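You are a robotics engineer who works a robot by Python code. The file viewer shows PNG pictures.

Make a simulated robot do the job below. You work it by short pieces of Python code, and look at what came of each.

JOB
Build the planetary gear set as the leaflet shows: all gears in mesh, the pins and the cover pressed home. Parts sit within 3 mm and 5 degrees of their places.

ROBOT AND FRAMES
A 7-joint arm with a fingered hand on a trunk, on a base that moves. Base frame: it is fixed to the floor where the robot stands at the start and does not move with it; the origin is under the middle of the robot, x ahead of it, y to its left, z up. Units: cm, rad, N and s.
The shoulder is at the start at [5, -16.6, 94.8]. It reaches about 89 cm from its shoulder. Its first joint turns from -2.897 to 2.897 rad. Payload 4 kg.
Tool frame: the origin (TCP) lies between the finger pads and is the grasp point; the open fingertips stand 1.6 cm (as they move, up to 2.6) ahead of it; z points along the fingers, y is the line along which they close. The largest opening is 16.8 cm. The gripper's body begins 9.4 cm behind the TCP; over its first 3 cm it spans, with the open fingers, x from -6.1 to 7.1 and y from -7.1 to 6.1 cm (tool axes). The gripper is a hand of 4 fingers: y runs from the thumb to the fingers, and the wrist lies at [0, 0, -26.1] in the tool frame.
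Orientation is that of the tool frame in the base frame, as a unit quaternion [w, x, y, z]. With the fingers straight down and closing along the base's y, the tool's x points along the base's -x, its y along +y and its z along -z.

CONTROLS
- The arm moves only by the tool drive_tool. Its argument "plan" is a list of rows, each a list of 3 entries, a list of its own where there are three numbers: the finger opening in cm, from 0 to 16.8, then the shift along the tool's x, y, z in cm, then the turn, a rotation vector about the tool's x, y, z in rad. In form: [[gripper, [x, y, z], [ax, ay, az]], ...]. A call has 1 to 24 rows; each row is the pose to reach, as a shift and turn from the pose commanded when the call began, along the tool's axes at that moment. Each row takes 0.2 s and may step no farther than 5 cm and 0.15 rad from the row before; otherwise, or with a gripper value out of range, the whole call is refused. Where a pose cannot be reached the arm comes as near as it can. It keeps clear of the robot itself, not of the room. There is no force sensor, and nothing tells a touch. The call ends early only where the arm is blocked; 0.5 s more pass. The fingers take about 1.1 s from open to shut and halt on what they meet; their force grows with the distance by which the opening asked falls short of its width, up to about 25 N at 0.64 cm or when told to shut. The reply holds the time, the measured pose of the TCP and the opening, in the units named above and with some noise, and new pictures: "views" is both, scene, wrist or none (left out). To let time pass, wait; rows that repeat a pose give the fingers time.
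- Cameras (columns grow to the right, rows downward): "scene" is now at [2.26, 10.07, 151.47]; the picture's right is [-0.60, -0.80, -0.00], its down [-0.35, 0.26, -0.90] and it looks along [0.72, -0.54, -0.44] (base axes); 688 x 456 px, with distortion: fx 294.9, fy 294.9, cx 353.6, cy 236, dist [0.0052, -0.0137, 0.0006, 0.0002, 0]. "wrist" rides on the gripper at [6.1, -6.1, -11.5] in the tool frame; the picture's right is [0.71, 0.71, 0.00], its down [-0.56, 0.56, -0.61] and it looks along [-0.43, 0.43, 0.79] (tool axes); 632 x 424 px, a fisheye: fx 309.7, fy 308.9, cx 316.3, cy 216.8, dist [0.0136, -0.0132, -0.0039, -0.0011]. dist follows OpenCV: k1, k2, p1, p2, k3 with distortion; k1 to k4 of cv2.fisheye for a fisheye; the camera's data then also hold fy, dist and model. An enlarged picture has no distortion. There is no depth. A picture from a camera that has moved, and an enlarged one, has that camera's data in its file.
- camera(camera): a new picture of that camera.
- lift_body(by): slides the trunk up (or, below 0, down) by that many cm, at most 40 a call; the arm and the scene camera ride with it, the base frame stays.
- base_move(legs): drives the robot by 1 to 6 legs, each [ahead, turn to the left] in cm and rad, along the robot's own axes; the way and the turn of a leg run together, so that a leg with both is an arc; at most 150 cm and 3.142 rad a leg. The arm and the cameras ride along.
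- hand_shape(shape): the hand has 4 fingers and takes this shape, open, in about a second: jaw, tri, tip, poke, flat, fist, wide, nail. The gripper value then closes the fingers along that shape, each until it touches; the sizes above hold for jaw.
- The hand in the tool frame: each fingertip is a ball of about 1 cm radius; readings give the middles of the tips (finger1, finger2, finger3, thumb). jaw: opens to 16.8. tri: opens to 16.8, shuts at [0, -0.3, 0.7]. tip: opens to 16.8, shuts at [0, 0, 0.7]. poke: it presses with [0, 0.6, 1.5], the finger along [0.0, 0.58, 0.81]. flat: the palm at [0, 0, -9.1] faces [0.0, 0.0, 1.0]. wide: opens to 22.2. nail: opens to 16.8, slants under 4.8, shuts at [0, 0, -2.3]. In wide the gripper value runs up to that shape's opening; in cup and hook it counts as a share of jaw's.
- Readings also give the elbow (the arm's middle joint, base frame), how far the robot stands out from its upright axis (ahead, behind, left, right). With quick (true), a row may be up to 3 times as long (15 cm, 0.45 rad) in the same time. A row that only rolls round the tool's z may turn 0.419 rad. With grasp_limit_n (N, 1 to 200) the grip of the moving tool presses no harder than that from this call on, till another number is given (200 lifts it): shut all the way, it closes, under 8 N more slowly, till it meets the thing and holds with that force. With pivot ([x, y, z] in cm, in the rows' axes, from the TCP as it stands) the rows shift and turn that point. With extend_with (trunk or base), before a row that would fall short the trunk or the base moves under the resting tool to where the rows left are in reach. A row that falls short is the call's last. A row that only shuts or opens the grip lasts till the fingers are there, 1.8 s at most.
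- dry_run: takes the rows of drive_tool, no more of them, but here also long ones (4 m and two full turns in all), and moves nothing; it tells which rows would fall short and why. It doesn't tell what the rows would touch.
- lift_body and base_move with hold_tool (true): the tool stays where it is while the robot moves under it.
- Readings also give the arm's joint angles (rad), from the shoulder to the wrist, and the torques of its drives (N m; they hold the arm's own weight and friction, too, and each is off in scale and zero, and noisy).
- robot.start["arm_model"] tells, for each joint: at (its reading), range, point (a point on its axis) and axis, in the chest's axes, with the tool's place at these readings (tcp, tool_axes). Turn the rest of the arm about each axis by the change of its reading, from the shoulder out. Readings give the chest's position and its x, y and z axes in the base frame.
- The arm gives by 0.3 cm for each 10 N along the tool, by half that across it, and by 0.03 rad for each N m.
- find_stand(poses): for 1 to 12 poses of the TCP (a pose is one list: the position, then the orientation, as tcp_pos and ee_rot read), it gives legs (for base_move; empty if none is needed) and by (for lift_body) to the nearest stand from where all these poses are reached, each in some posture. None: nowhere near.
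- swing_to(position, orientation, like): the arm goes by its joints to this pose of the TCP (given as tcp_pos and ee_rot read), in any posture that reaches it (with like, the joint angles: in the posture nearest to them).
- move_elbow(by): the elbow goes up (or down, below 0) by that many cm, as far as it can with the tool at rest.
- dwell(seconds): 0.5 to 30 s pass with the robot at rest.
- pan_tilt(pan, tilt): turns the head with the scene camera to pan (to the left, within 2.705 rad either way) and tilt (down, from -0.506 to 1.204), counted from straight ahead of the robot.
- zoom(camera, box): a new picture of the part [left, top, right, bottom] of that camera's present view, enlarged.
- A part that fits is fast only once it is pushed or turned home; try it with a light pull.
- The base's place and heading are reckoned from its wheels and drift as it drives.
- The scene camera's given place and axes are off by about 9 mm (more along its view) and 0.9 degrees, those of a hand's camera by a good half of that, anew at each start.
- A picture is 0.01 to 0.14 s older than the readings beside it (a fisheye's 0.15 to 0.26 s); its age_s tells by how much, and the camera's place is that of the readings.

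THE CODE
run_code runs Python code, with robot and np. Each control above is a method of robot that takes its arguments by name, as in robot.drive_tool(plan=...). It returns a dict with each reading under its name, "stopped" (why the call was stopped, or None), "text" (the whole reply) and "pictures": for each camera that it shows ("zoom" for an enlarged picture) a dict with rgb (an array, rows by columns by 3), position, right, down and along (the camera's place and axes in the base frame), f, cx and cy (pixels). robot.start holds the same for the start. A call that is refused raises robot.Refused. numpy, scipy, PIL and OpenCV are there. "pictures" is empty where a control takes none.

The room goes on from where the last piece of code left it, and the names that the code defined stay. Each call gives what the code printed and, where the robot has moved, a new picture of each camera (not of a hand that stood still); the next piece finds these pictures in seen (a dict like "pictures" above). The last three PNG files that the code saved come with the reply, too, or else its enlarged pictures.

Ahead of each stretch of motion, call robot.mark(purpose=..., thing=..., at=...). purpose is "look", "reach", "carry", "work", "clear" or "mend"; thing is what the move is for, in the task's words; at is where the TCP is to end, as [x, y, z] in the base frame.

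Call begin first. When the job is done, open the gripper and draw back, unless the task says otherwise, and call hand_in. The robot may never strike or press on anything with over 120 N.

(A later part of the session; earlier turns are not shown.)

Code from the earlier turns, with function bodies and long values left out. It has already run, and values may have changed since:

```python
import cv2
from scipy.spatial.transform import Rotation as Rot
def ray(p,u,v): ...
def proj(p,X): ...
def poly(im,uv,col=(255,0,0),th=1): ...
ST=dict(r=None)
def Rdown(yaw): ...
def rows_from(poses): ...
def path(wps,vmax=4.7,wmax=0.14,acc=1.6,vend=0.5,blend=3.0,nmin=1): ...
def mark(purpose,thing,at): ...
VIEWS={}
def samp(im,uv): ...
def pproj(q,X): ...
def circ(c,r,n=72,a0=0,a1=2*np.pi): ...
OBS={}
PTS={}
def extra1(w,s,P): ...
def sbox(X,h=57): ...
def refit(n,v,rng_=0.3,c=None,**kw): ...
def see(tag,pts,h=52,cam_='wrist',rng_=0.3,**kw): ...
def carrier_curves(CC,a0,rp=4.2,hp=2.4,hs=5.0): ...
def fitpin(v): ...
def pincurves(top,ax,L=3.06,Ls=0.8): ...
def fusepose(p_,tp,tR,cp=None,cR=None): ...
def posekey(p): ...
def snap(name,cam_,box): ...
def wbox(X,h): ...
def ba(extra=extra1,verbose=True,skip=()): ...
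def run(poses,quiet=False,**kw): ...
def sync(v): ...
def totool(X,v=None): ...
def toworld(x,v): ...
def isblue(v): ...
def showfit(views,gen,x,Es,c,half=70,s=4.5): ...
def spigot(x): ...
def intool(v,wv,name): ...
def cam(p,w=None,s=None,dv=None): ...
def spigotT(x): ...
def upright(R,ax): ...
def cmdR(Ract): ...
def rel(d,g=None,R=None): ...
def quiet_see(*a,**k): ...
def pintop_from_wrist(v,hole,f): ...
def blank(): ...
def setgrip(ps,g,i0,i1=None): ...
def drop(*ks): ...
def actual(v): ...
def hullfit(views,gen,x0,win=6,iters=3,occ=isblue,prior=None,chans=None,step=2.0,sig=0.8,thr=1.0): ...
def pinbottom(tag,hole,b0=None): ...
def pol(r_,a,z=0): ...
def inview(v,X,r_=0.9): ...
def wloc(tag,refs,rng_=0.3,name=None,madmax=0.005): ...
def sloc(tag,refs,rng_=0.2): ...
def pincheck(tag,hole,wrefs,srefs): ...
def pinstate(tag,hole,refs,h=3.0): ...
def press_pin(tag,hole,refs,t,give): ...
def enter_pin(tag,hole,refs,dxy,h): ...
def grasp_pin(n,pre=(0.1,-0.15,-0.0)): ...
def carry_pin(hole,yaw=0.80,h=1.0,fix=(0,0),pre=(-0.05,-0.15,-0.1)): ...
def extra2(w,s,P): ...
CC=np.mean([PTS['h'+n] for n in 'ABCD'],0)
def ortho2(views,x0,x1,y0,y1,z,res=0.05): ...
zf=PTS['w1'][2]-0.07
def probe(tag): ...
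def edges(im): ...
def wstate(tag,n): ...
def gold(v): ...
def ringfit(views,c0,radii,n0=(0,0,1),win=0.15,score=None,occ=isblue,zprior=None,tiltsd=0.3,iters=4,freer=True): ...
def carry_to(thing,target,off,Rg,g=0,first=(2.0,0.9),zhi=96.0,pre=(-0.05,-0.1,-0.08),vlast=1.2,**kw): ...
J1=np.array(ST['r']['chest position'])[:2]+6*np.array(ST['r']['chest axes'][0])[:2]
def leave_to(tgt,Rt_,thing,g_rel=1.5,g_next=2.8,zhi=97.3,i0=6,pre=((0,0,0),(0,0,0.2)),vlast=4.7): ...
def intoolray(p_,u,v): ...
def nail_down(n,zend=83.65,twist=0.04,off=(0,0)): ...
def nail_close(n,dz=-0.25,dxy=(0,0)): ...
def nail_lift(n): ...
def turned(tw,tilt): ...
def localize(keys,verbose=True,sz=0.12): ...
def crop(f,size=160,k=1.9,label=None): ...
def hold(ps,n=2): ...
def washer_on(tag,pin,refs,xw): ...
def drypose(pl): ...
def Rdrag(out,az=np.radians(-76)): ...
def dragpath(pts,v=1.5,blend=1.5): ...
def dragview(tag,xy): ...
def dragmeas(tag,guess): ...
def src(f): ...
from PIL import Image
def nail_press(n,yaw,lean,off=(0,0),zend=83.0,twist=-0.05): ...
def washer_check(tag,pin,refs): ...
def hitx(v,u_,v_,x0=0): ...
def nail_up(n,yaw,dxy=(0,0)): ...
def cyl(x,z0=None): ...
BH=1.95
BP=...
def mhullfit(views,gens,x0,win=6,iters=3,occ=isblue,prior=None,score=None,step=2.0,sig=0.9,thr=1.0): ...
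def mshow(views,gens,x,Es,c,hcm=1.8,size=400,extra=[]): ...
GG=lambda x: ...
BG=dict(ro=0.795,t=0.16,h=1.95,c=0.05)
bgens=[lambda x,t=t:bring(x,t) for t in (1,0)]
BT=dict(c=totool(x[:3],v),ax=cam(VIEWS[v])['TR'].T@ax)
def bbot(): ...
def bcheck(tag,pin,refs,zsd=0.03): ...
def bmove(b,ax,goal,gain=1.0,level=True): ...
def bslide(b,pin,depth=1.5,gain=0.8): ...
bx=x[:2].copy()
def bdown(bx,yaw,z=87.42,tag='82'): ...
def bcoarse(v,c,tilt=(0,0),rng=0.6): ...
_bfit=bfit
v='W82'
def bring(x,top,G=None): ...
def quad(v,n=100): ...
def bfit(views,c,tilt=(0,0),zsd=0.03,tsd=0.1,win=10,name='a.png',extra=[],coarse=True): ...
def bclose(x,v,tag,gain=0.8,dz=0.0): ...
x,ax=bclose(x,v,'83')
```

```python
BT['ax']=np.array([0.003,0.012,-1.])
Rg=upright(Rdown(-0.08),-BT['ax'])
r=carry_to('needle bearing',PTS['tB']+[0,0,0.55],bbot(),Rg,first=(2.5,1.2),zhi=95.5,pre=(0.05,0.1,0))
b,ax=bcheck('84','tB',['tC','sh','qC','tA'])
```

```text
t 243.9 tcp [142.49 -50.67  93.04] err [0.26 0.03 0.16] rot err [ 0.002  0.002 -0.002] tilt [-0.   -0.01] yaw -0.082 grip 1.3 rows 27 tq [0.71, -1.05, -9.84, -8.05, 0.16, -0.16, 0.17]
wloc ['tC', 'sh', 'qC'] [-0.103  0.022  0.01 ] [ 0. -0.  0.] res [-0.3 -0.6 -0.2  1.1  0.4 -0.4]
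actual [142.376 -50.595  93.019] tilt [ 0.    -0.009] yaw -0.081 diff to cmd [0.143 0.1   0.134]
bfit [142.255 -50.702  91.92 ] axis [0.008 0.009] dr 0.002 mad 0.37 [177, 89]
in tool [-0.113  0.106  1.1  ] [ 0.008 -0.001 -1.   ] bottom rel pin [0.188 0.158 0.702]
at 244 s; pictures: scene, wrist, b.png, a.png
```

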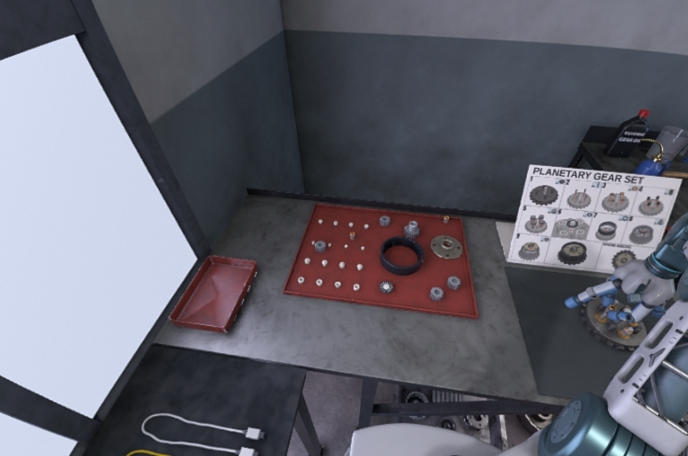

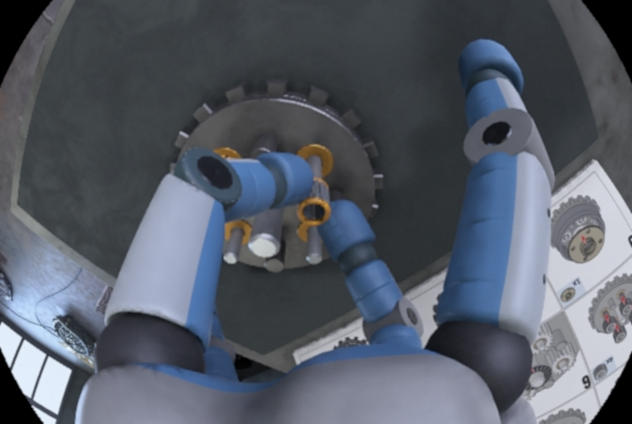

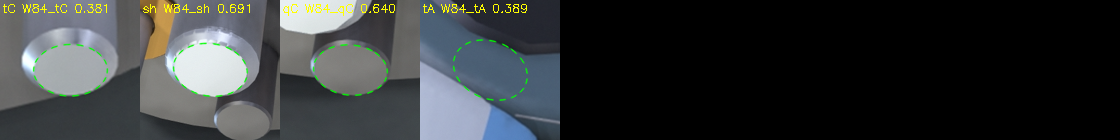

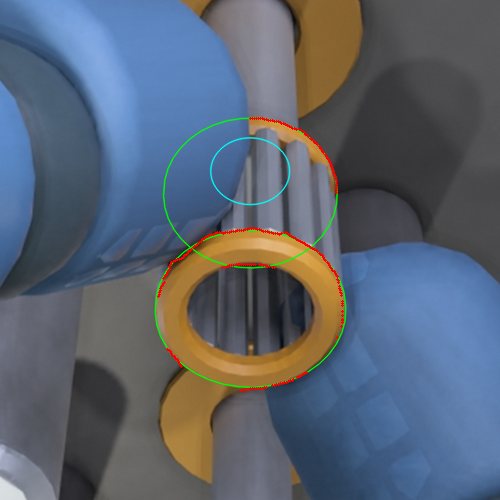

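```python
def bnear(b,ax,pin,tag,refs,z=0.22,gain=0.85):
    p_,R_=bmove(b,ax,PTS[pin]+[0,0,z],gain);mark('carry','needle bearing',p_)
    r=run(hold([((ST['cp']+p_)/2,R_,0),(p_,R_,0)]))
    return bcheck(tag,pin,refs)
b,ax=bnear(b,ax,'tB','85',['tC','sh','qC'])
```

```text
t 244.8 tcp [142.18 -50.97  92.65] err [-0.02 -0.22  0.11] rot err [-0.008  0.    -0.   ] tilt [ 0.01 -0.01] yaw -0.080 grip 1.23 rows 4 tq [0.72, -0.9, -10.02, -8.1, 0.11, -0.13, 0.15]
wloc ['tC', 'sh', 'qC'] [-0.055 -0.016 -0.075] [ 0. -0.  0.] res [-0.4 -0.7  0.3  1.3  0.  -0.5]
actual [142.167 -50.843  92.491] tilt [ 0.009 -0.009] yaw -0.081 diff to cmd [-0.034 -0.094 -0.048]
bfit [142.067 -50.945  91.405] axis [-0.002  0.007] dr -0.000 mad 0.37 [159, 90]
in tool [-0.102  0.1    1.086] [ 0.007  0.001 -1.   ] bottom rel pin [ 0.008 -0.082  0.187]
at 245 s; pictures: scene, wrist, b.png, a.png
```

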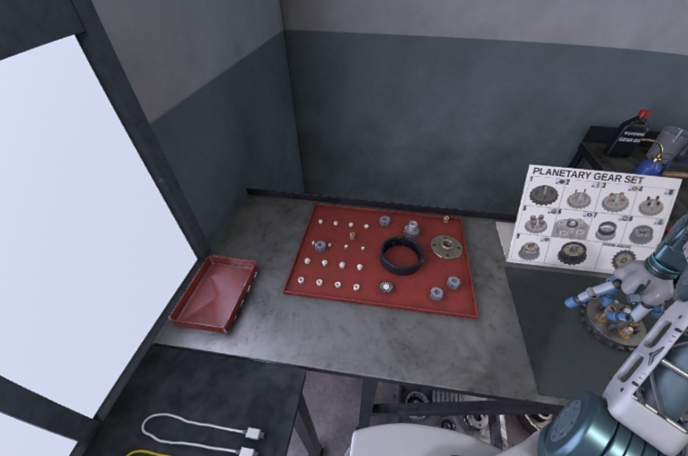

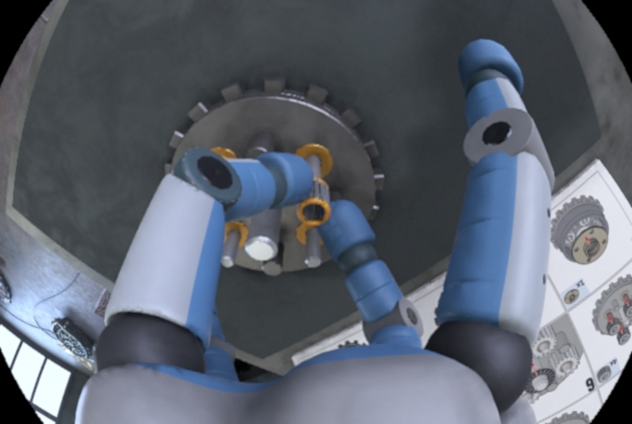

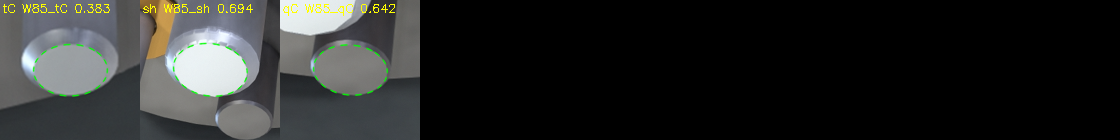

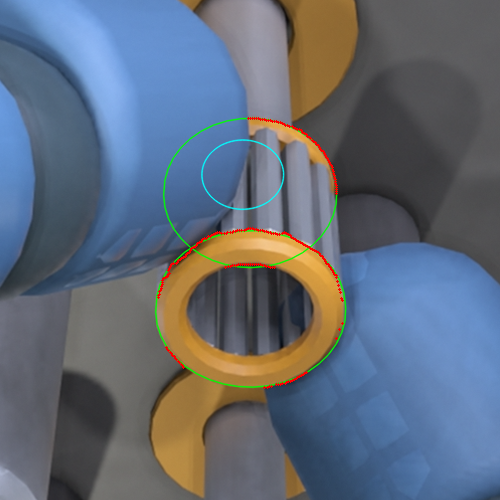

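```python
def bslide(b,pin,depth=1.5,gain=0.8):
    d=(PTS[pin]-b)*[gain,gain,1]+[0,0,-depth];mark('carry','needle bearing',ST['cp']+d);n=max(3,int(np.ceil(-d[2]/0.45)))
    return run(hold([rel(d*[1,1,(i+1)/n]) for i in range(n)],1))
r=bslide(b,'tB',1.45)
b,ax=bcheck('86','tB',['tC','sh','qC'],zsd=0.1)
print(ST['r'])
```

```text
t 245.9 tcp [142.18 -50.86  90.85] err [ 0.02 -0.08 -0.  ] rot err [-0.008  0.    -0.   ] tilt [ 0.01 -0.01] yaw -0.080 grip 1.21 rows 5 tq [0.57, -0.5, -10.0, -7.58, 0.0, 0.14, 0.13]
wloc ['tC', 'qC'] [-0.067 -0.067  0.313] [-0.  0.  0.] res [ 0.   0.1 -0.   0.2]
actual [142.171 -50.833  91.148] tilt [ 0.009 -0.009] yaw -0.080 diff to cmd [ 0.011 -0.055  0.295]
bfit [142.101 -50.821  90.146] axis [0.044 0.048] dr -0.011 mad 0.21 [209, 44]
in tool [-0.08  -0.014  1.001] [ 0.05  -0.042 -0.998] bottom rel pin [-0.003  0.002 -1.07 ]
{'stopped': None, 'text': "clock: 245.9\ntcp_pos: [142.18, -50.86, 90.85]\nee_rot: [0.005, 0.999, -0.04, 0.005]\ngrip_width: 1.21\nshape: tip\nfingertips: [[9.79, 0.03, 0.48], [0.09, 1.56, 0.63], [-10.93, 0.0, 0.09], [-0.07, -1.48, 0.72]]\njoint angles: [1.108, -0.49, 0.688, 1.421, -0.023, 1.03, -0.609]\njoint torques: [0.57, -0.5, -10.0, -7.58, 0.0, 0.14, 0.13]\nelbow: [159.04, -30.63, 128.7]\njoints allow a turn about the tool's z of: [3.84, -2.443]\ntrunk travel left (down, up): [-59.1, -0.1]\nrobot x, y, heading: [187.92, -3.83, -1.661]\nstands out: [57.7, 26.4, 26.7, 53.3]\nchest position: [187.7, -3.74, 110.53]\nchest axes: [[-0.0914, -0.9958, -0.0001], [0.9958, -0.0914, 0.0002], [-0.0002, -0.0001, 1.0]]\nhead pan, tilt: [0.15, 0.798]", 'clock': 245.9, 'tcp_pos': [142.18, -50.86, 90.85], 'ee_rot': [0.005, 0.999, -0.04, 0.005], 'grip_width': 1.21, 'shape': 'tip', 'fingertips': [[9.79, 0.03, 0.48], [0.09, 1.56, 0.63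], [-10.93, 0.0, 0.09], [-0.07, -1.48, 0.72]], 'joint angles': [1.108, -0.49, 0.688, 1.421, -0.023, 1.03, -0.609], 'joint torques': [0.57, -0.5, -10.0, -7.58, 0.0, 0.14, 0.13], 'elbow': [159.04, -30.63, 128.7], "joints allow a turn about the tool's z of": [3.84, -2.443], 'trunk travel left (down, up)': [-59.1, -0.1], 'robot x, y, heading': [187.92, -3.83, -1.661], 'stands out': [57.7, 26.4, 26.7, 53.3], 'chest position': [187.7, -3.74, 110.53], 'chest axes': [[-0.0914, -0.9958, -0.0001], [0.9958, -0.0914, 0.0002], [-0.0002, -0.0001, 1.0]], 'head pan, tilt': [0.15, 0.798]}
at 246 s; pictures: scene, wrist, b.png, a.png
```

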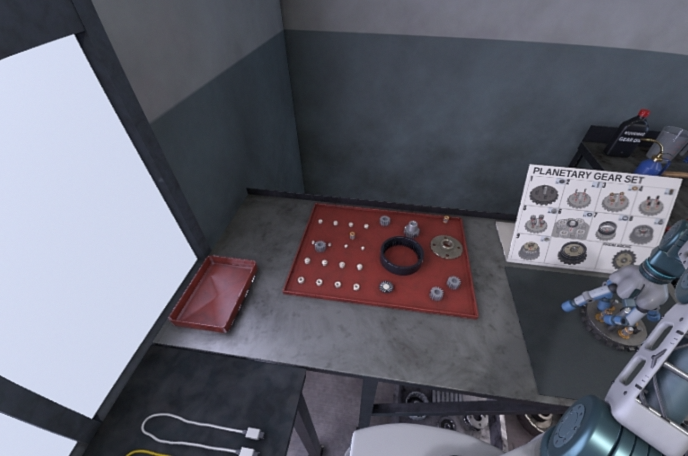

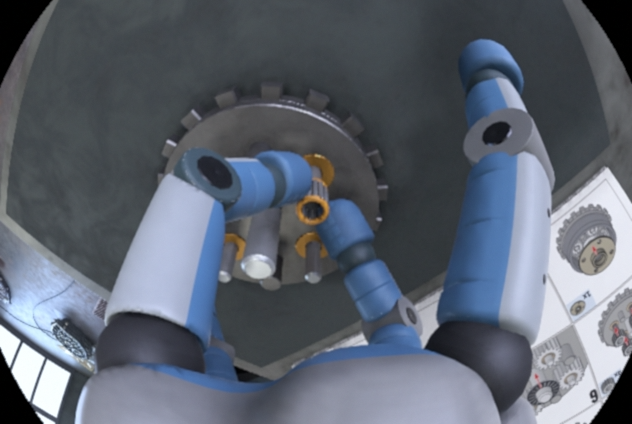

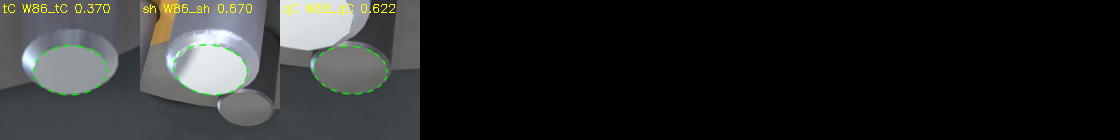

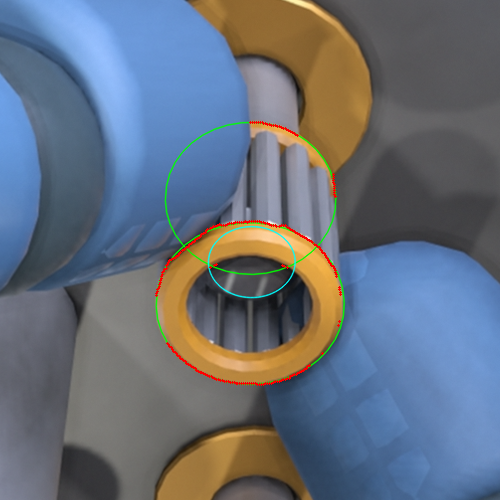

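```python
def Rlean(yaw,out,az):
    e=np.array([np.cos(az),np.sin(az),0]);return Rot.from_rotvec(np.cross([0,0,-1.],e)*out).as_matrix()@Rdown(yaw)
azof=lambda xy:np.arctan2(xy[1]-J1[1],xy[0]-J1[0])
for out in (0,0.02,0.04):
    R_=Rlean(1.57,out,azof(BP['b3']))
    print(out,robot.dry_run(plan=rows_from([(np.array([142,-50.9,96]),ST['cR'],2.8),(np.r_[BP['b3'],95],R_,2.8),(np.r_[BP['b3'],87.3],R_,2.8)]))['text'][:300])
for out in (0.24,0.26,0.28,0.30,0.32):
    R_=Rlean(azof(BP['b4'])+np.pi*0.75,out,azof(BP['b4']));P_=np.r_[BP['b4'],zf+1.45]-R_@[0,0,0.65]
    print(out,robot.dry_run(plan=rows_from([(np.array([142,-50.9,96]),ST['cR'],2.8),(np.array([178,-70,97]),R_,2.8),(P_+[0,0,4],R_,2.8),(P_,R_,2.8)]))['text'][:400])
```

```text
0 would fall short: row 2 (row 2: the arm can't take that pose from this posture; short by 0.5 cm and 0.017 rad; another posture of the arm reaches the last pose; with extend_with the robot looks for a place from which the rows are in reach)
fingertips at the last pose, as now bent (base frame): [[209
0.02 every row is in reach
fingertips at the last pose, as now bent (base frame): [[209.7, -67.7, 86.3], [211.2, -77.5, 86.4], [209.7, -88.4, 87.2], [208.2, -77.5, 86.3]]
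0.04 every row is in reach
fingertips at the last pose, as now bent (base frame): [[209.7, -67.7, 86.1], [211.2, -77.5, 86.4], [209.7, -88.4, 87.5], [208.2, -77.5, 86.3]]
0.24 would fall short: row 3, 4 (row 3: the arm can't take that pose from this posture; short by 1.5 cm and 0.0 rad; no clear posture reaches the last pose from here; it does with the base 10.0 cm ahead and 0.0 to the left; it does with the tool turned by [-0.209, -0.157, 0.052] rad about the base axes; with extend_with the robot looks for a place from which the rows are in reach)
fingertips at the las
0.26 would fall short: row 3, 4 (row 3: the arm can't take that pose from this posture; short by 0.9 cm and 0.0 rad; no clear posture reaches the last pose from here; it does with the base 10.0 cm ahead and 0.0 to the left; it does with the tool turned by [-0.209, -0.157, 0.052] rad about the base axes; with extend_with the robot looks for a place from which the rows are in reach)
fingertips at the las
0.28 every row is in reach
fingertips at the last pose, as now bent (base frame): [[184.4, -82.6, 84.7], [177.6, -89.5, 86.9], [168.1, -94.4, 89.3], [175.7, -87.2, 86.2]]
0.3 every row is in reach
fingertips at the last pose, as now bent (base frame): [[184.4, -82.6, 84.6], [177.6, -89.4, 86.9], [168.1, -94.4, 89.5], [175.7, -87.2, 86.2]]
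0.32 every row is in reach
fingertips at the last pose, as now bent (base frame): [[184.4, -82.7, 84.5], [177.6, -89.4, 86.9], [168.1, -94.3, 89.6], [175.7, -87.2, 86.1]]
at 246 s; pictures: scene, wrist
```

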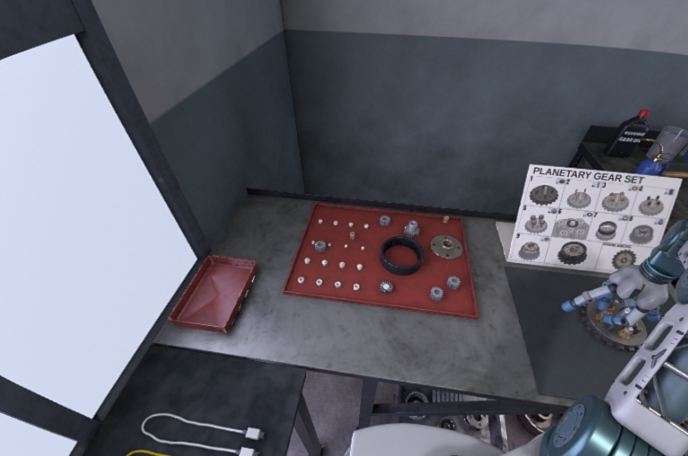

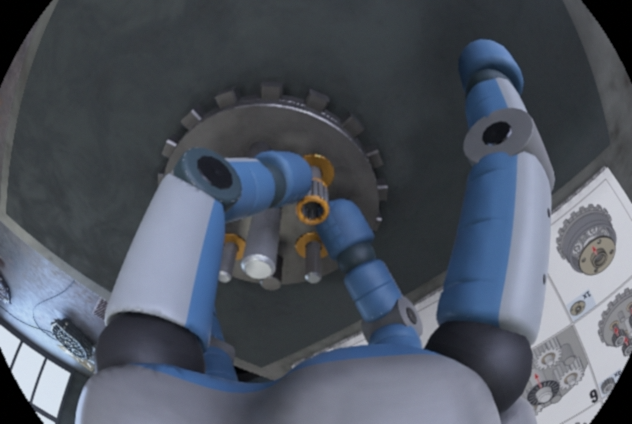

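```python
R3=Rlean(1.57,0.035,-np.pi/2);tgt=np.r_[BP['b3']+[-0.1,0.15],89.7]
r=leave_to(tgt,R3,('needle bearing','needle bearing'),g_rel=2.05,g_next=2.8,zhi=96,i0=7,pre=((0,0,0),(0,0,0),(0,0,0.3)),vlast=3)
wloc('87',['o1','o2','o3','o4','th'],rng_=0.5,name='b.png',madmax=0.009)
v='W87';snap(v,'wrist',wbox(np.r_[BP['b3'],86.3],60));x,ax=bfit([v],np.r_[BP['b3'],zf+BH/2],zsd=0.01,tsd=0.005);print('in tool',totool(x[:3],v));actual(v)
p=snap('S87','scene',sbox(np.r_[CC[:2],88],57));Image.fromarray(p['rgb']).save('c.png')
sloc('87',['tA','tB','tC','tD','sh','qA','qB'])
```

```text
t 252.0 tcp [209.45 -77.33  89.31] err [-0.05 -0.06 -0.39] rot err [-0.     0.001 -0.002] tilt [-0.001 -0.035] yaw 1.568 grip 2.73 rows 22 tq [0.96, -1.17, -12.5, -8.54, -0.08, -0.2, 0.19]
code25:20: RuntimeWarning: invalid value encountered in divide
  E=c[:2]+(r+o[k]+off*(o[1]-o[0]))[:,None]*D[:,:2];wt=np.sqrt(np.clip(b/np.percentile(b,70),0,1))
Traceback (most recent call last):
  File "code33", line 24, in see
    v=tag+'_'+n;snap(v,cam_,wbox(PTS[n],h) if cam_=='wrist' else sbox(PTS[n]));keys.append(refit(n,v,rng_,**kw))
                                                                                           ~~~~~^^^^^^^^^^^^^^^
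  File "code33", line 20, in refit
    f=obs(n,v,c,None,r_,**F);print(n,'d',(f['c']-PTS[n]).round(3)[:2],'r %.3f mad %.3f'%(f['r'],f['mad']));return (n,v)
  File "code25", line 35, in obs
    f=fitcircle(p,c,r,**kw);OBS[(pt,view)]=f;return f
  File "code25", line 22, in fitcircle
    so=least_squares(f,np.r_[c[:2],r][:2 if fixr else 3],loss='cauchy',f_scale=0.012);c[:2]=so.x[:2]
ValueError: Residuals are not finite in the initial point.
at 252 s; pictures: scene, wrist, 792_zoom.png, 793_zoom.png, 794_zoom.png
```

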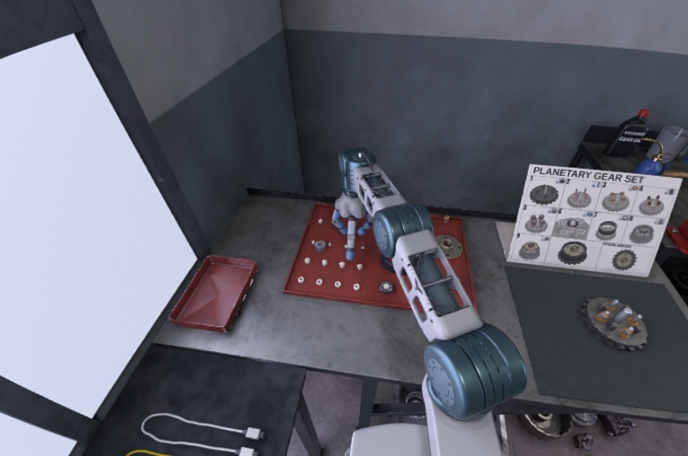

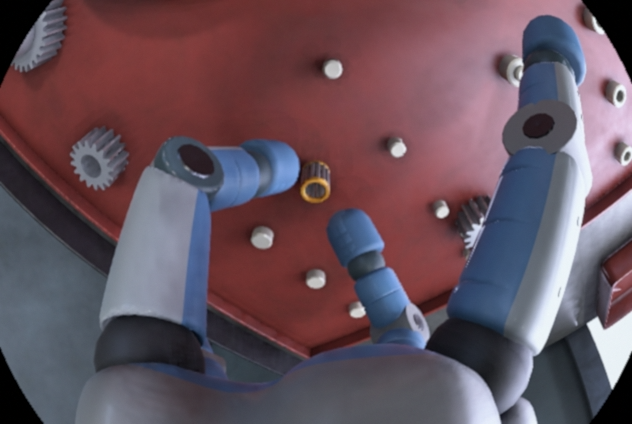

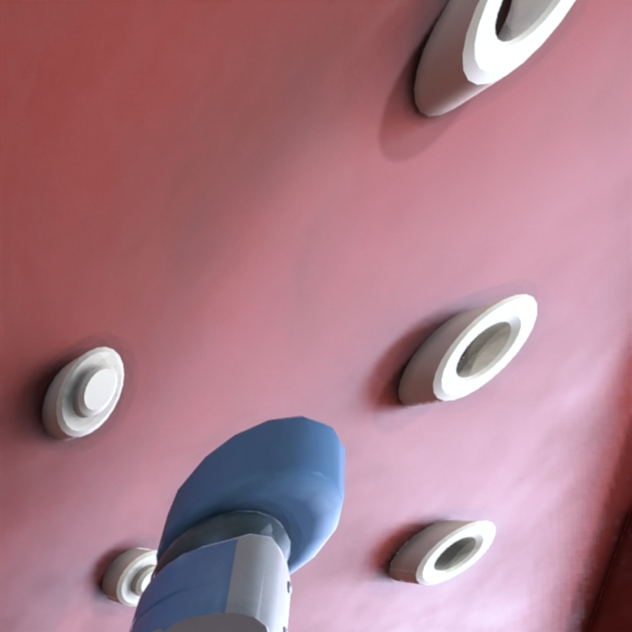

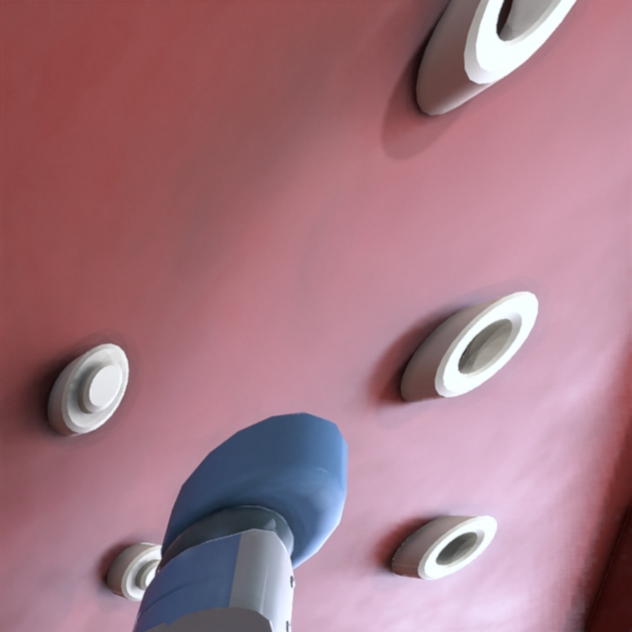

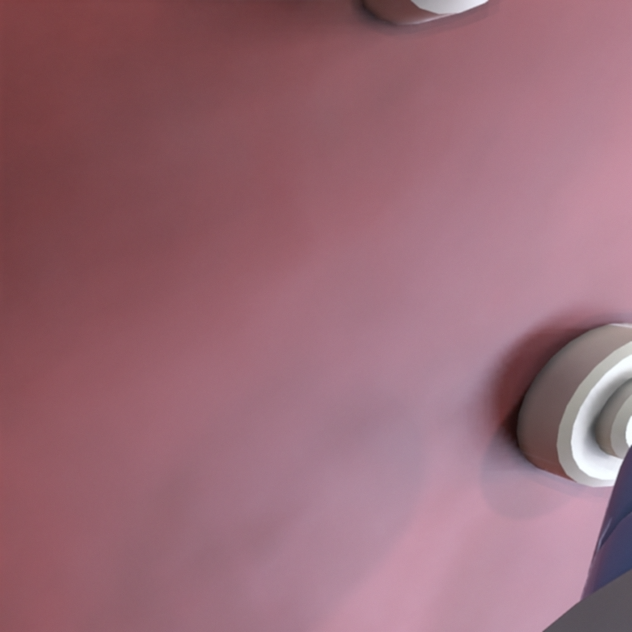

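```python
drop(*[k for k in OBS if k[1].startswith('W87')])
v='W87';snap(v,'wrist',wbox(np.r_[BP['b3'],86.3],60));x,ax=bfit([v],np.r_[BP['b3'],zf+BH/2],zsd=0.01,tsd=0.005);print('in tool',totool(x[:3],v));actual(v)
snap('W87g4','wrist',wbox(np.array([198.6,-85.6,86.5]),50))
p=snap('S87','scene',sbox(np.r_[CC[:2],88],57));Image.fromarray(p['rgb']).save('c.png')
k=see('S87',['tA','tB','tC','tD','sh','qA','qB'],cam_='scene');drop(*k)
```

```text
bfit [209.604 -77.43   86.235] axis [0.005 0.005] dr 0.009 mad 0.16 [220, 117]
in tool [-0.097  0.205  3.1  ]
actual [209.408 -77.222  89.33 ] tilt [-0.003 -0.036] yaw 1.569 diff to cmd [-0.092  0.048 -0.37 ]
tA d [0.055 0.024] r 0.394 mad 0.003
tB d [ 0.037 -0.009] r 0.385 mad 0.002
tC d [ 0.023 -0.025] r 0.381 mad 0.002
tD d [0.047 0.004] r 0.388 mad 0.002
sh d [0.06  0.012] r 0.703 mad 0.003
qA d [0.095 0.004] r 0.643 mad 0.003
qB d [0.064 0.079] r 0.652 mad 0.003
at 252 s; pictures: a.png, c.png
```

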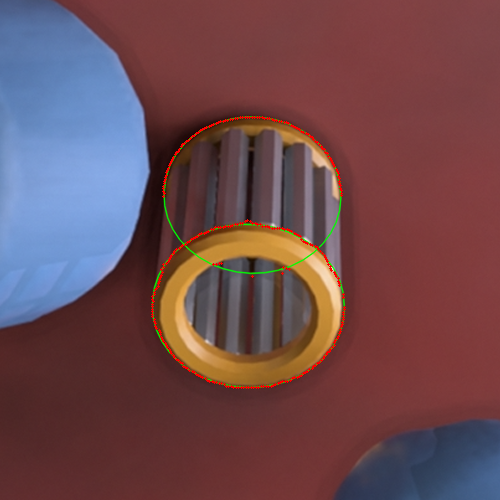

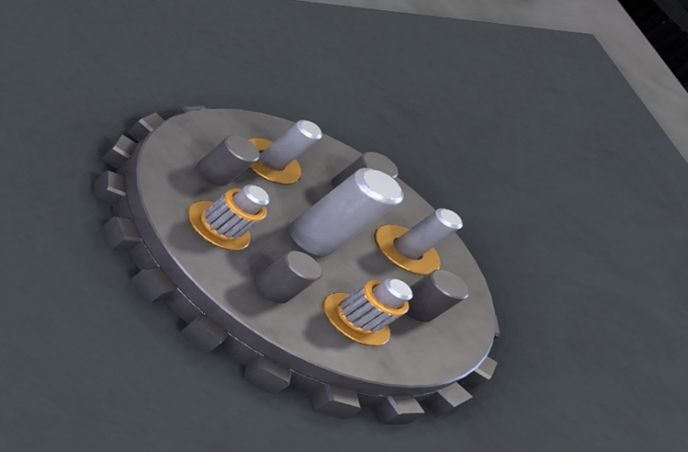

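```python
def bdown(bx,R0,z=87.42,tag='82'):
    xy=bx-(R0@[-0.03,0.07,0.65])[:2];tgt=np.r_[xy,z];mark('reach','needle bearing',tgt);Rt=cmdR(R0)
    r=run(hold(path([(np.r_[xy,88.7],Rt,None,0.8),(tgt,Rt,None,0.7)],blend=0.3)))
    v='W'+tag;snap(v,'wrist',wbox(np.r_[bx,86.3],60));x,ax=bfit([v],np.r_[bx,zf+BH/2],zsd=0.01,tsd=0.005);print('in tool',totool(x[:3],v),cam(VIEWS[v])['TP']);return x
x=bdown(x[:2].copy(),R3,87.45,'88')
```

```text
t 253.1 tcp [209.73 -77.48  87.37] err [ 0.2  -0.1  -0.08] rot err [-0.001  0.004 -0.003] tilt [-0.001 -0.035] yaw 1.568 grip 2.73 rows 5 tq [0.95, -1.18, -12.74, -8.6, 0.12, -0.21, 0.15]
bfit [209.607 -77.286  86.236] axis [-0.002  0.008] dr 0.006 mad 0.20 [232, 135]
in tool [ 0.223 -0.13   1.114] [209.737 -77.47   87.357]
at 253 s; pictures: scene, wrist, a.png
```

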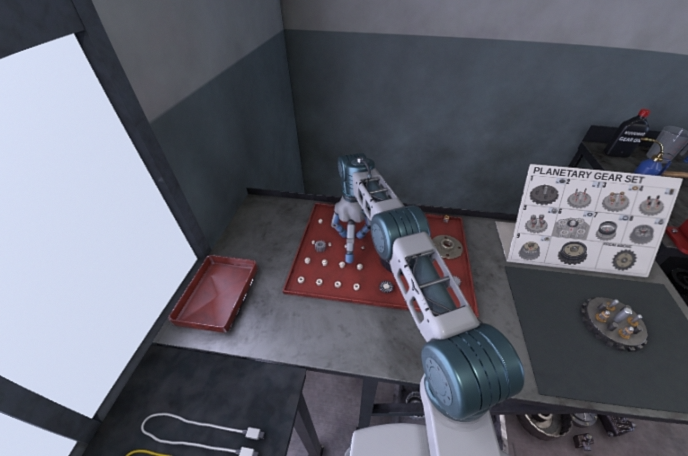

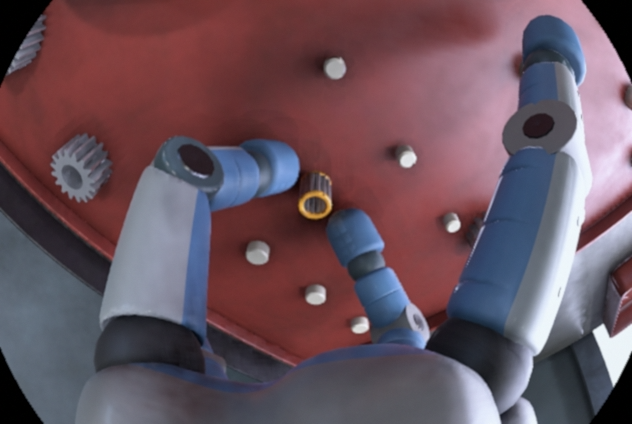

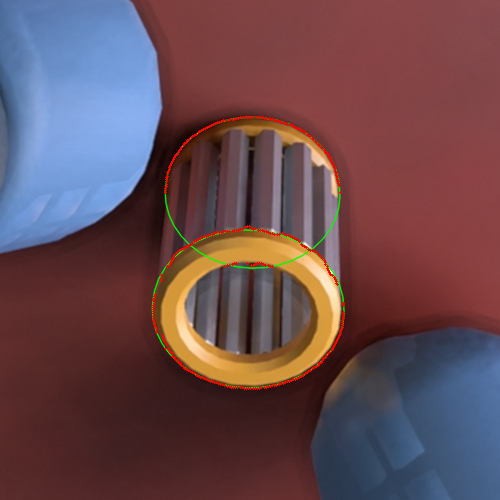

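```python
x,ax=bclose(x,'W88','89',gain=0.7)
```

```text
t 254.8 tcp [209.57 -77.51  87.42] err [ 0.18 -0.31 -0.02] rot err [-0.001  0.004 -0.003] tilt [-0.001 -0.035] yaw 1.568 grip 1.15 rows 3 tq [0.62, -0.68, -12.52, -8.88, 0.08, -0.11, 0.15]
[[10.97, -0.06, -0.12], [-0.04, 1.58, 0.68], [-10.99, 0.05, -0.05], [0.0, -1.41, 0.7]]
bfit [209.655 -77.435  86.271] axis [-0.008  0.004] dr 0.014 mad 0.22 [224, 84]
in tool {'c': array([-0.036,  0.121,  1.109]), 'ax': array([-0.032, -0.009, -0.999])}
at 255 s; pictures: scene, wrist, a.png
```

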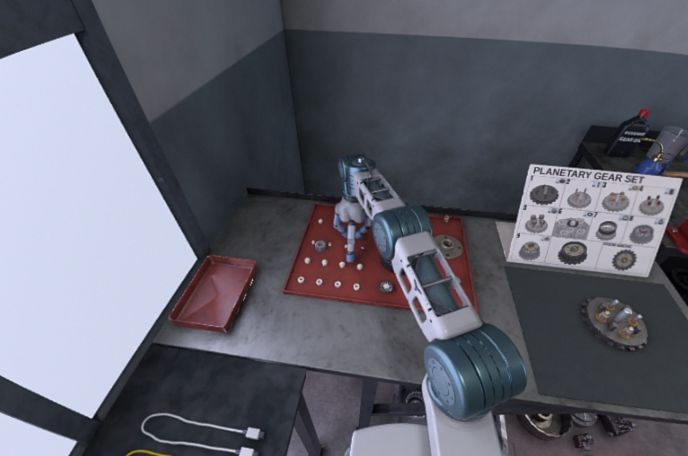

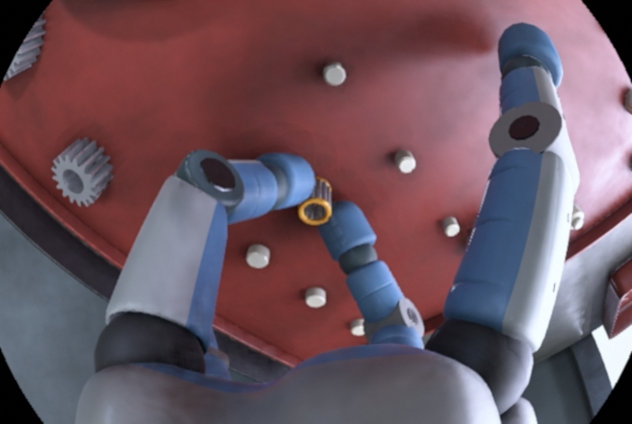

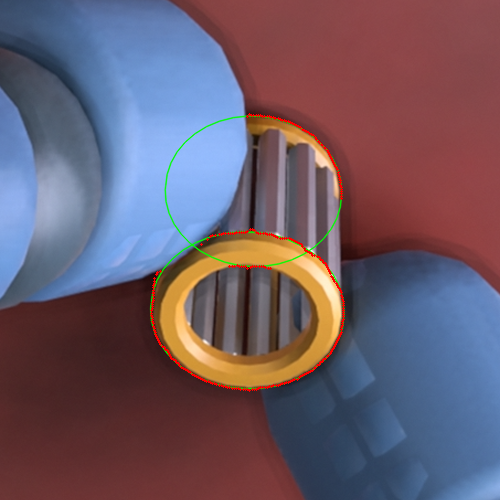

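```python
BT['ax']=np.array([-0.034,-0.004,-1.])
Rg=upright(Rdown(1.30),-BT['ax'])
r=carry_to('needle bearing',PTS['tC']+[0,0,0.55],bbot(),Rg,first=(2.5,1.2),zhi=95.5,pre=(0.05,0.1,0))
b,ax=bcheck('90','tC',['sh','tD','qB','tB','qD'])
```

```text
t 260.5 tcp [137.8  -54.33  93.1 ] err [0.09 0.02 0.22] rot err [-0.003  0.006 -0.003] tilt [-0.019 -0.034] yaw 1.297 grip 1.15 rows 25 tq [0.13, -0.47, -11.05, -8.96, 0.02, -0.24, 0.18]
wloc ['sh', 'tD', 'qB', 'tB', 'qD'] [-0.013 -0.054  0.072] [ 0.  0. -0.] res [ 0.3  0.9 -0.1  0.1  0.6 -0.3 -0.9  0.   0.1 -0.5]
actual [137.819 -54.314  93.099] tilt [-0.018 -0.034] yaw 1.297 diff to cmd [0.111 0.036 0.219]
bfit [137.918 -54.48   91.976] axis [-0.012  0.016] dr -0.005 mad 0.35 [219, 78]
in tool [-0.091  0.15   1.126] [-0.026 -0.024 -0.999] bottom rel pin [0.18  0.057 0.755]
at 261 s; pictures: scene, wrist, b.png, a.png
```

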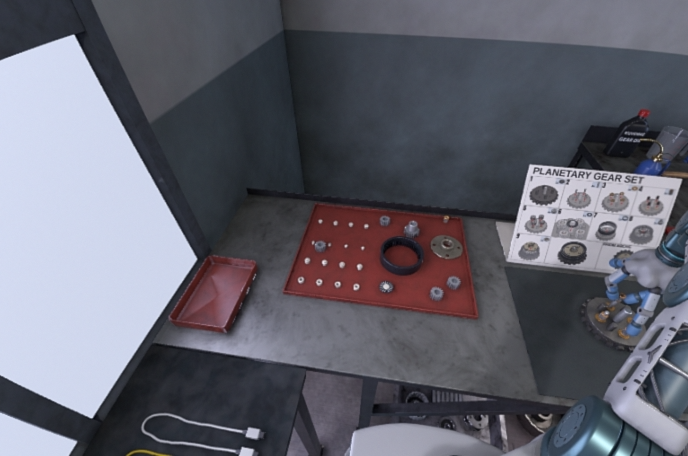

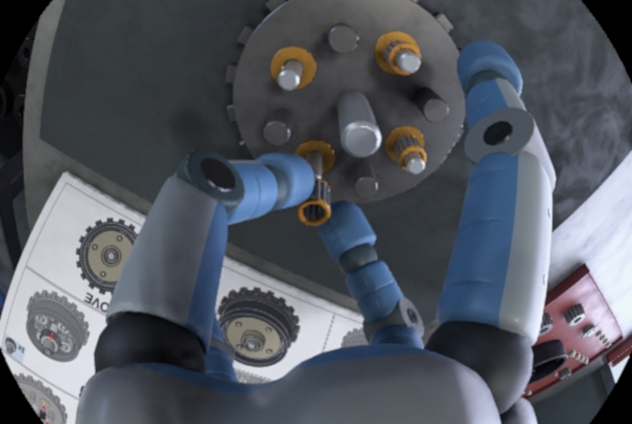

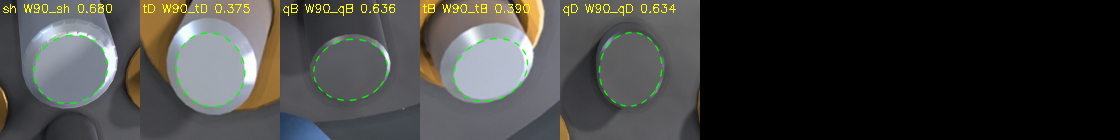

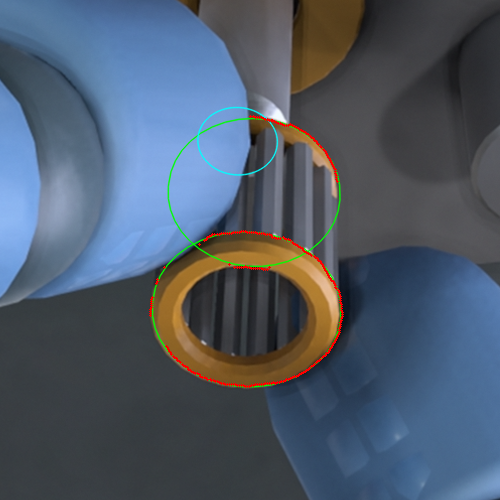

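```python
b,ax=bnear(b,ax*[0.6,0.6,1],'tC','91',['sh','tD','qB','tB','qD'],gain=0.7)
```

```text
t 261.6 tcp [137.79 -54.5   92.49] err [ 0.08 -0.13 -0.08] rot err [-0.004 -0.002 -0.   ] tilt [-0.018 -0.026] yaw 1.300 grip 1.15 rows 4 tq [0.05, -0.29, -11.23, -9.06, 0.03, -0.03, 0.15]
wloc ['sh', 'tD', 'qB', 'tB', 'qD'] [ 0.039 -0.006 -0.038] [ 0.     0.    -0.001] res [ 0.4  1.  -0.2 -0.5  0.1 -0.7 -1.   0.4  0.6 -0.1]
actual [137.788 -54.482  92.409] tilt [-0.018 -0.025] yaw 1.299 diff to cmd [ 0.08  -0.108 -0.157]
bfit [137.883 -54.642  91.277] axis [-0.006  0.007] dr -0.005 mad 0.32 [172, 77]
in tool [-0.095  0.147  1.134] [-0.024 -0.019 -1.   ] bottom rel pin [ 0.139 -0.096  0.056]
at 262 s; pictures: scene, wrist, b.png, a.png
```

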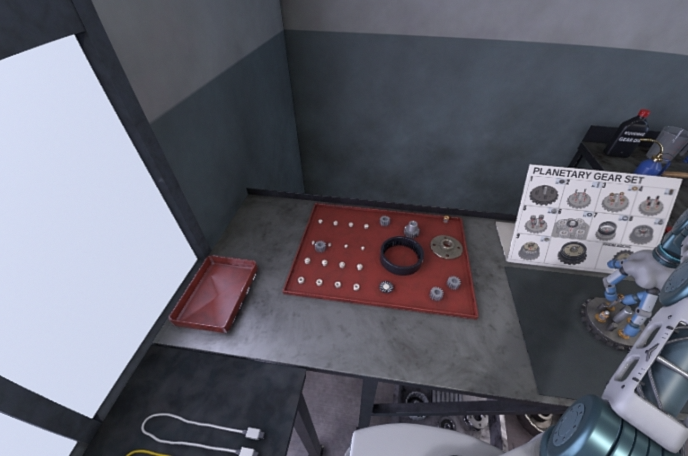

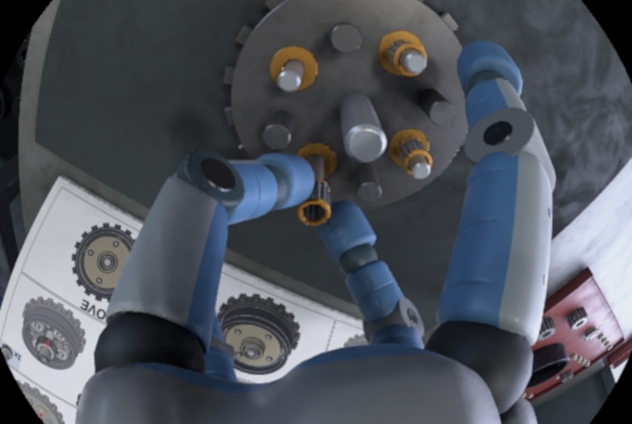

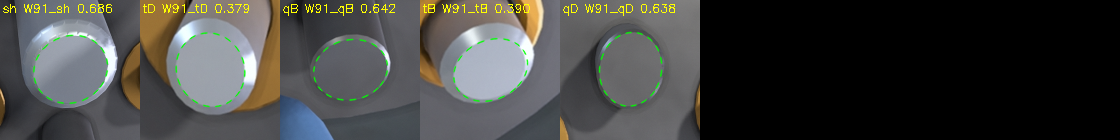

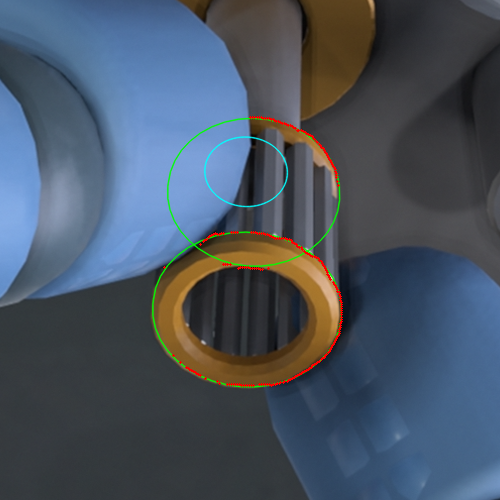

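```python
def bslide(b,pin,depth=1.45,gain=0.8,thing='needle bearing'):
    d=(PTS[pin]-b)*[gain,gain,1]+[0,0,-depth];mark('carry',thing,ST['cp']+d);n=max(3,int(np.ceil(-d[2]/0.45)))
    first=[rel([d[0],d[1],-max(0.0,b[2]-PTS[pin][2]-0.05)])] if np.linalg.norm(d[:2])>0.07 else []
    return run(hold(first+[rel(d*[1,1,(i+1)/n]) for i in range(n)],1))
r=bslide(b,'tC',1.4)
b,ax=bcheck('92','tC',['sh','tD','qB','tB','qD'],zsd=0.1);print(r['fingertips'])
```

```text
t 262.9 tcp [137.69 -54.51  91.08] err [ 0.01 -0.1   0.13] rot err [-0.004 -0.002 -0.   ] tilt [-0.018 -0.026] yaw 1.300 grip 1.15 rows 6 tq [1.39, -0.63, -11.5, -8.46, 0.22, -0.27, 0.15]
wloc ['tD', 'qB', 'tB', 'qD'] [-0.069  0.057  0.334] [ 0. -0. -0.] res [-0.5  0.   0.6 -0.1 -0.4  0.5  0.2 -0.4]
actual [137.636 -54.362  91.399] tilt [-0.018 -0.025] yaw 1.298 diff to cmd [-0.041  0.043  0.446]
bfit [137.765 -54.598  90.177] axis [-0.006  0.015] dr 0.005 mad 0.32 [211, 56]
in tool [-0.156  0.2    1.225] [-0.016 -0.02  -1.   ] bottom rel pin [ 0.021 -0.06  -1.044]
[[9.69, 0.03, 0.51], [-0.03, 1.6, 0.55], [-10.88, -0.03, -0.04], [0.0, -1.41, 0.7]]
at 263 s; pictures: scene, wrist, b.png, a.png
```

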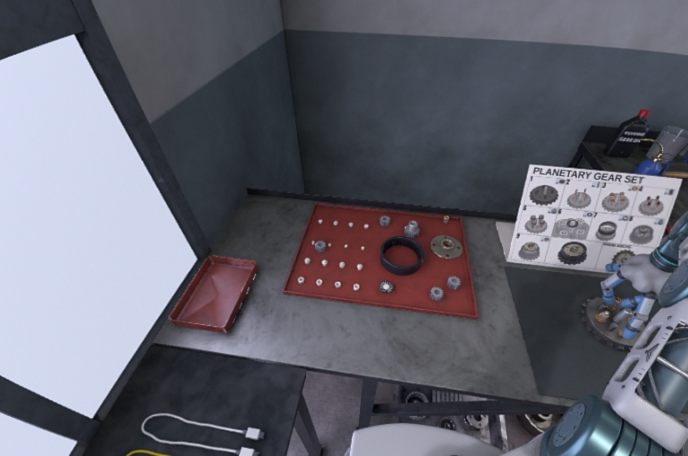

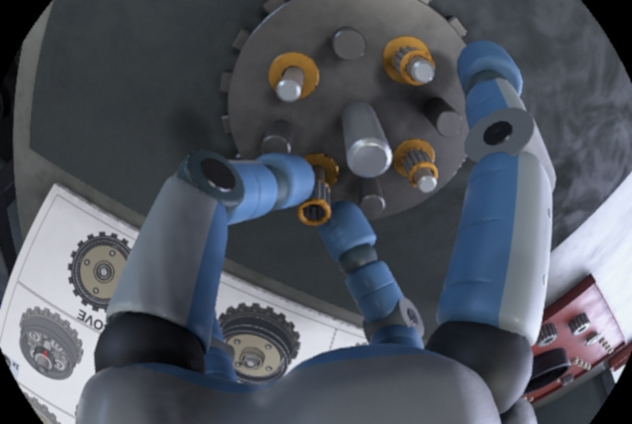

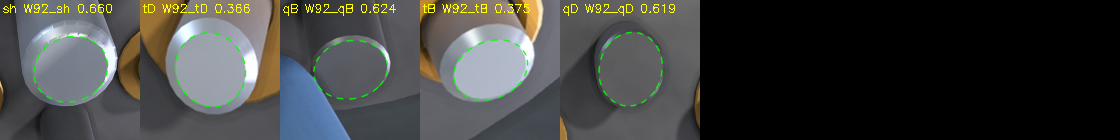

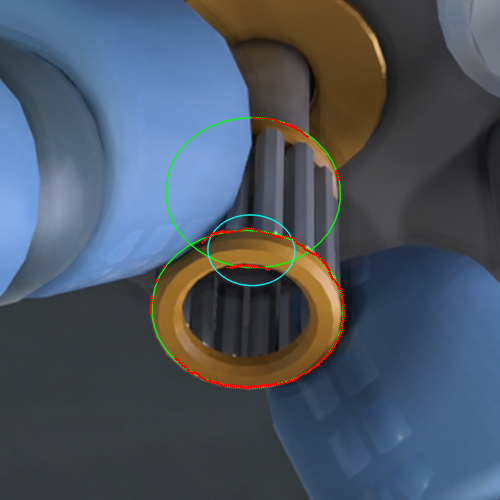

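```python
pf=robot.camera(camera='wrist')['pictures']['wrist'];im=np.array(pf['rgb'],np.uint8)
q=cam(dict(VIEWS['W5'],tp=np.zeros(3),tR=np.eye(3)),dv=np.zeros(6))
def hx(u,v):
    o,d=ray(q,u,v);return o+d*(0-o[0])/d[0]
for n,uv in dict(f2tip=(345,222),f2dip=(357,258),f2pip=(393,315),thdip=(278,180),thpip=(205,178)).items(): print(n,hx(*uv).round(2))
big=cv2.resize(im,None,fx=2,fy=2,interpolation=cv2.INTER_CUBIC)
for T,sg in ((np.array([0,1.6,0.6]),1),(np.array([0,-1.41,0.7]),-1)):
    for s in (0,1,2,3,4,5,6):
        X=T+s*np.array([0,sg*np.sin(0.7),-np.cos(0.7)]);u=proj(q,X)[0]*2+0.5;cv2.circle(big,(int(u[0]),int(u[1])),3,(255,255,0),-1)
        if s in(0,3): cv2.circle(big,(int(u[0]),int(u[1])),int(2*310*1.1/np.linalg.norm(X-q['position'])),(0,255,0),1)
Image.fromarray(big[200:800,300:1000]).save('a.png')
```

```text
f2tip [0.   2.31 1.31]
f2dip [ 0.    2.95 -0.93]
f2pip [ 0.    5.39 -3.18]
thdip [ 0.   -2.25  0.27]
thpip [ 0.   -5.11 -2.89]
at 263 s; pictures: a.png
```

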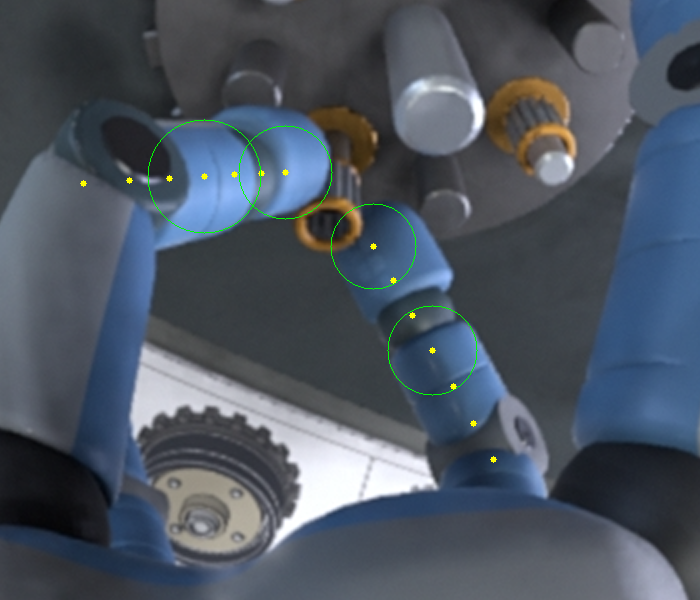

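```python
def fingerpts(P,R,rho,which=(0,1,2,3),al=0.72,zt=0.62):
    out=[]
    for i in which:
        e=np.array([np.cos(i*np.pi/2),np.sin(i*np.pi/2),0]);s=np.linspace(0,6,25)[:,None]
        out.append(P+(e*rho+[0,0,zt]+s*(e*np.sin(al)-np.array([0,0,np.cos(al)])))@R.T)
    return np.array(out)
def cyld(X,c,r,ztop):
    dr=np.linalg.norm(X[...,:2]-c[:2],axis=-1)-r;dz=X[...,2]-ztop
    return np.where((dr>0)&(dz>0),np.hypot(dr,dz),np.maximum(dr,dz))
OBST=lambda:{'sh':(PTS['sh'],0.9,92.05),**{n:(PTS[n],0.7,89.51) for n in('qA','qB','qC','qD')},**{n:(PTS[n],0.5,90.24) for n in('tA','tB','tC','tD')}}
def clear_(P,R,rho,obst=None,skip=(),which=(0,1,2,3),rad=1.1):
    X=fingerpts(P,R,rho,which);o=obst or OBST();d={n:round(float(cyld(X,*v).min()-rad),2) for n,v in o.items() if n not in skip};return dict(sorted(d.items(),key=lambda a:a[1])[:3])
for lowaz in (175.6,165,85.6,95,75):
  for depth in (0.8,1.2):
    az=np.radians(lowaz+180);R_=Rlean(az+np.pi/4,0.29,az);G=PTS['tD']+[0,0,1.45-depth];P_=G-R_@[0,0,0.62]
    print(lowaz,depth,clear_(P_,R_,1.55,skip=['tD']),clear_(P_,R_,1.95,skip=['tD']),'wrist reach %.1f'%np.linalg.norm((P_+R_@[0,0,-26.1])[:2]-J1[:2]))
az=azof(BP['b4']);R4=Rlean(az+np.pi/4,0.29,az);P4=np.r_[BP['b4'],zf+1.45]-R4@[0,0,0.62]
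print(fingerpts(P4,R4,2.25)[:,0].round(2),fingerpts(P4,R4,1.55)[:,0].round(2))
p=snap('S92','scene',sbox(np.r_[BP['b4'],86.3],57));im=p['rgb'].copy();q=cam(p)
for X in fingerpts(P4,R4,2.25)[:,0]: poly(im,proj(q,circ(np.r_[X[:2],zf],1.1)),(255,255,0))
Image.fromarray(im).resize((1376,904)).save('a.png')
```

```text
175.6 0.8 {'qC': 0.96, 'qD': 0.96, 'sh': 1.13} {'qC': 0.9, 'qD': 0.9, 'sh': 1.01} wrist reach 72.7
175.6 1.2 {'qC': 0.65, 'qD': 0.65, 'sh': 1.13} {'qC': 0.55, 'qD': 0.56, 'sh': 1.01} wrist reach 72.7
165 0.8 {'sh': 0.77, 'qC': 0.87, 'qD': 1.01} {'sh': 0.63, 'qC': 0.8, 'qD': 0.94} wrist reach 71.8
165 1.2 {'qC': 0.54, 'sh': 0.75, 'qD': 0.81} {'qC': 0.43, 'sh': 0.62, 'qD': 0.75} wrist reach 71.8
85.6 0.8 {'qD': 0.52, 'sh': 0.66, 'qC': 0.99} {'qD': 0.3, 'sh': 0.62, 'qC': 0.93} wrist reach 62.0
85.6 1.2 {'qD': 0.23, 'sh': 0.55, 'qC': 0.68} {'qD': 0.03, 'sh': 0.53, 'qC': 0.59} wrist reach 62.0
95 0.8 {'sh': 0.34, 'qD': 0.4, 'qC': 1.12} {'qD': 0.14, 'sh': 0.23, 'qC': 1.08} wrist reach 63.1
95 1.2 {'qD': 0.09, 'sh': 0.19, 'qC': 0.83} {'qD': -0.16, 'sh': 0.1, 'qC': 0.77} wrist reach 63.1
75 0.8 {'sh': 0.5, 'qD': 0.71, 'qC': 0.89} {'sh': 0.42, 'qD': 0.54, 'qC': 0.82} wrist reach 61.0
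75 1.2 {'qD': 0.47, 'sh': 0.5, 'qC': 0.56} {'qD': 0.33, 'sh': 0.42, 'qC': 0.45} wrist reach 61.0
[[177.97 -89.95  87.16]
 [174.82 -89.53  87.16]
 [175.23 -86.51  86.26]
 [178.38 -86.93  86.26]] [[177.54 -89.42  87.02]
 [175.37 -89.12  87.02]
 [175.66 -87.04  86.4 ]
 [177.83 -87.34  86.4 ]]
at 263 s; pictures: a.png
```

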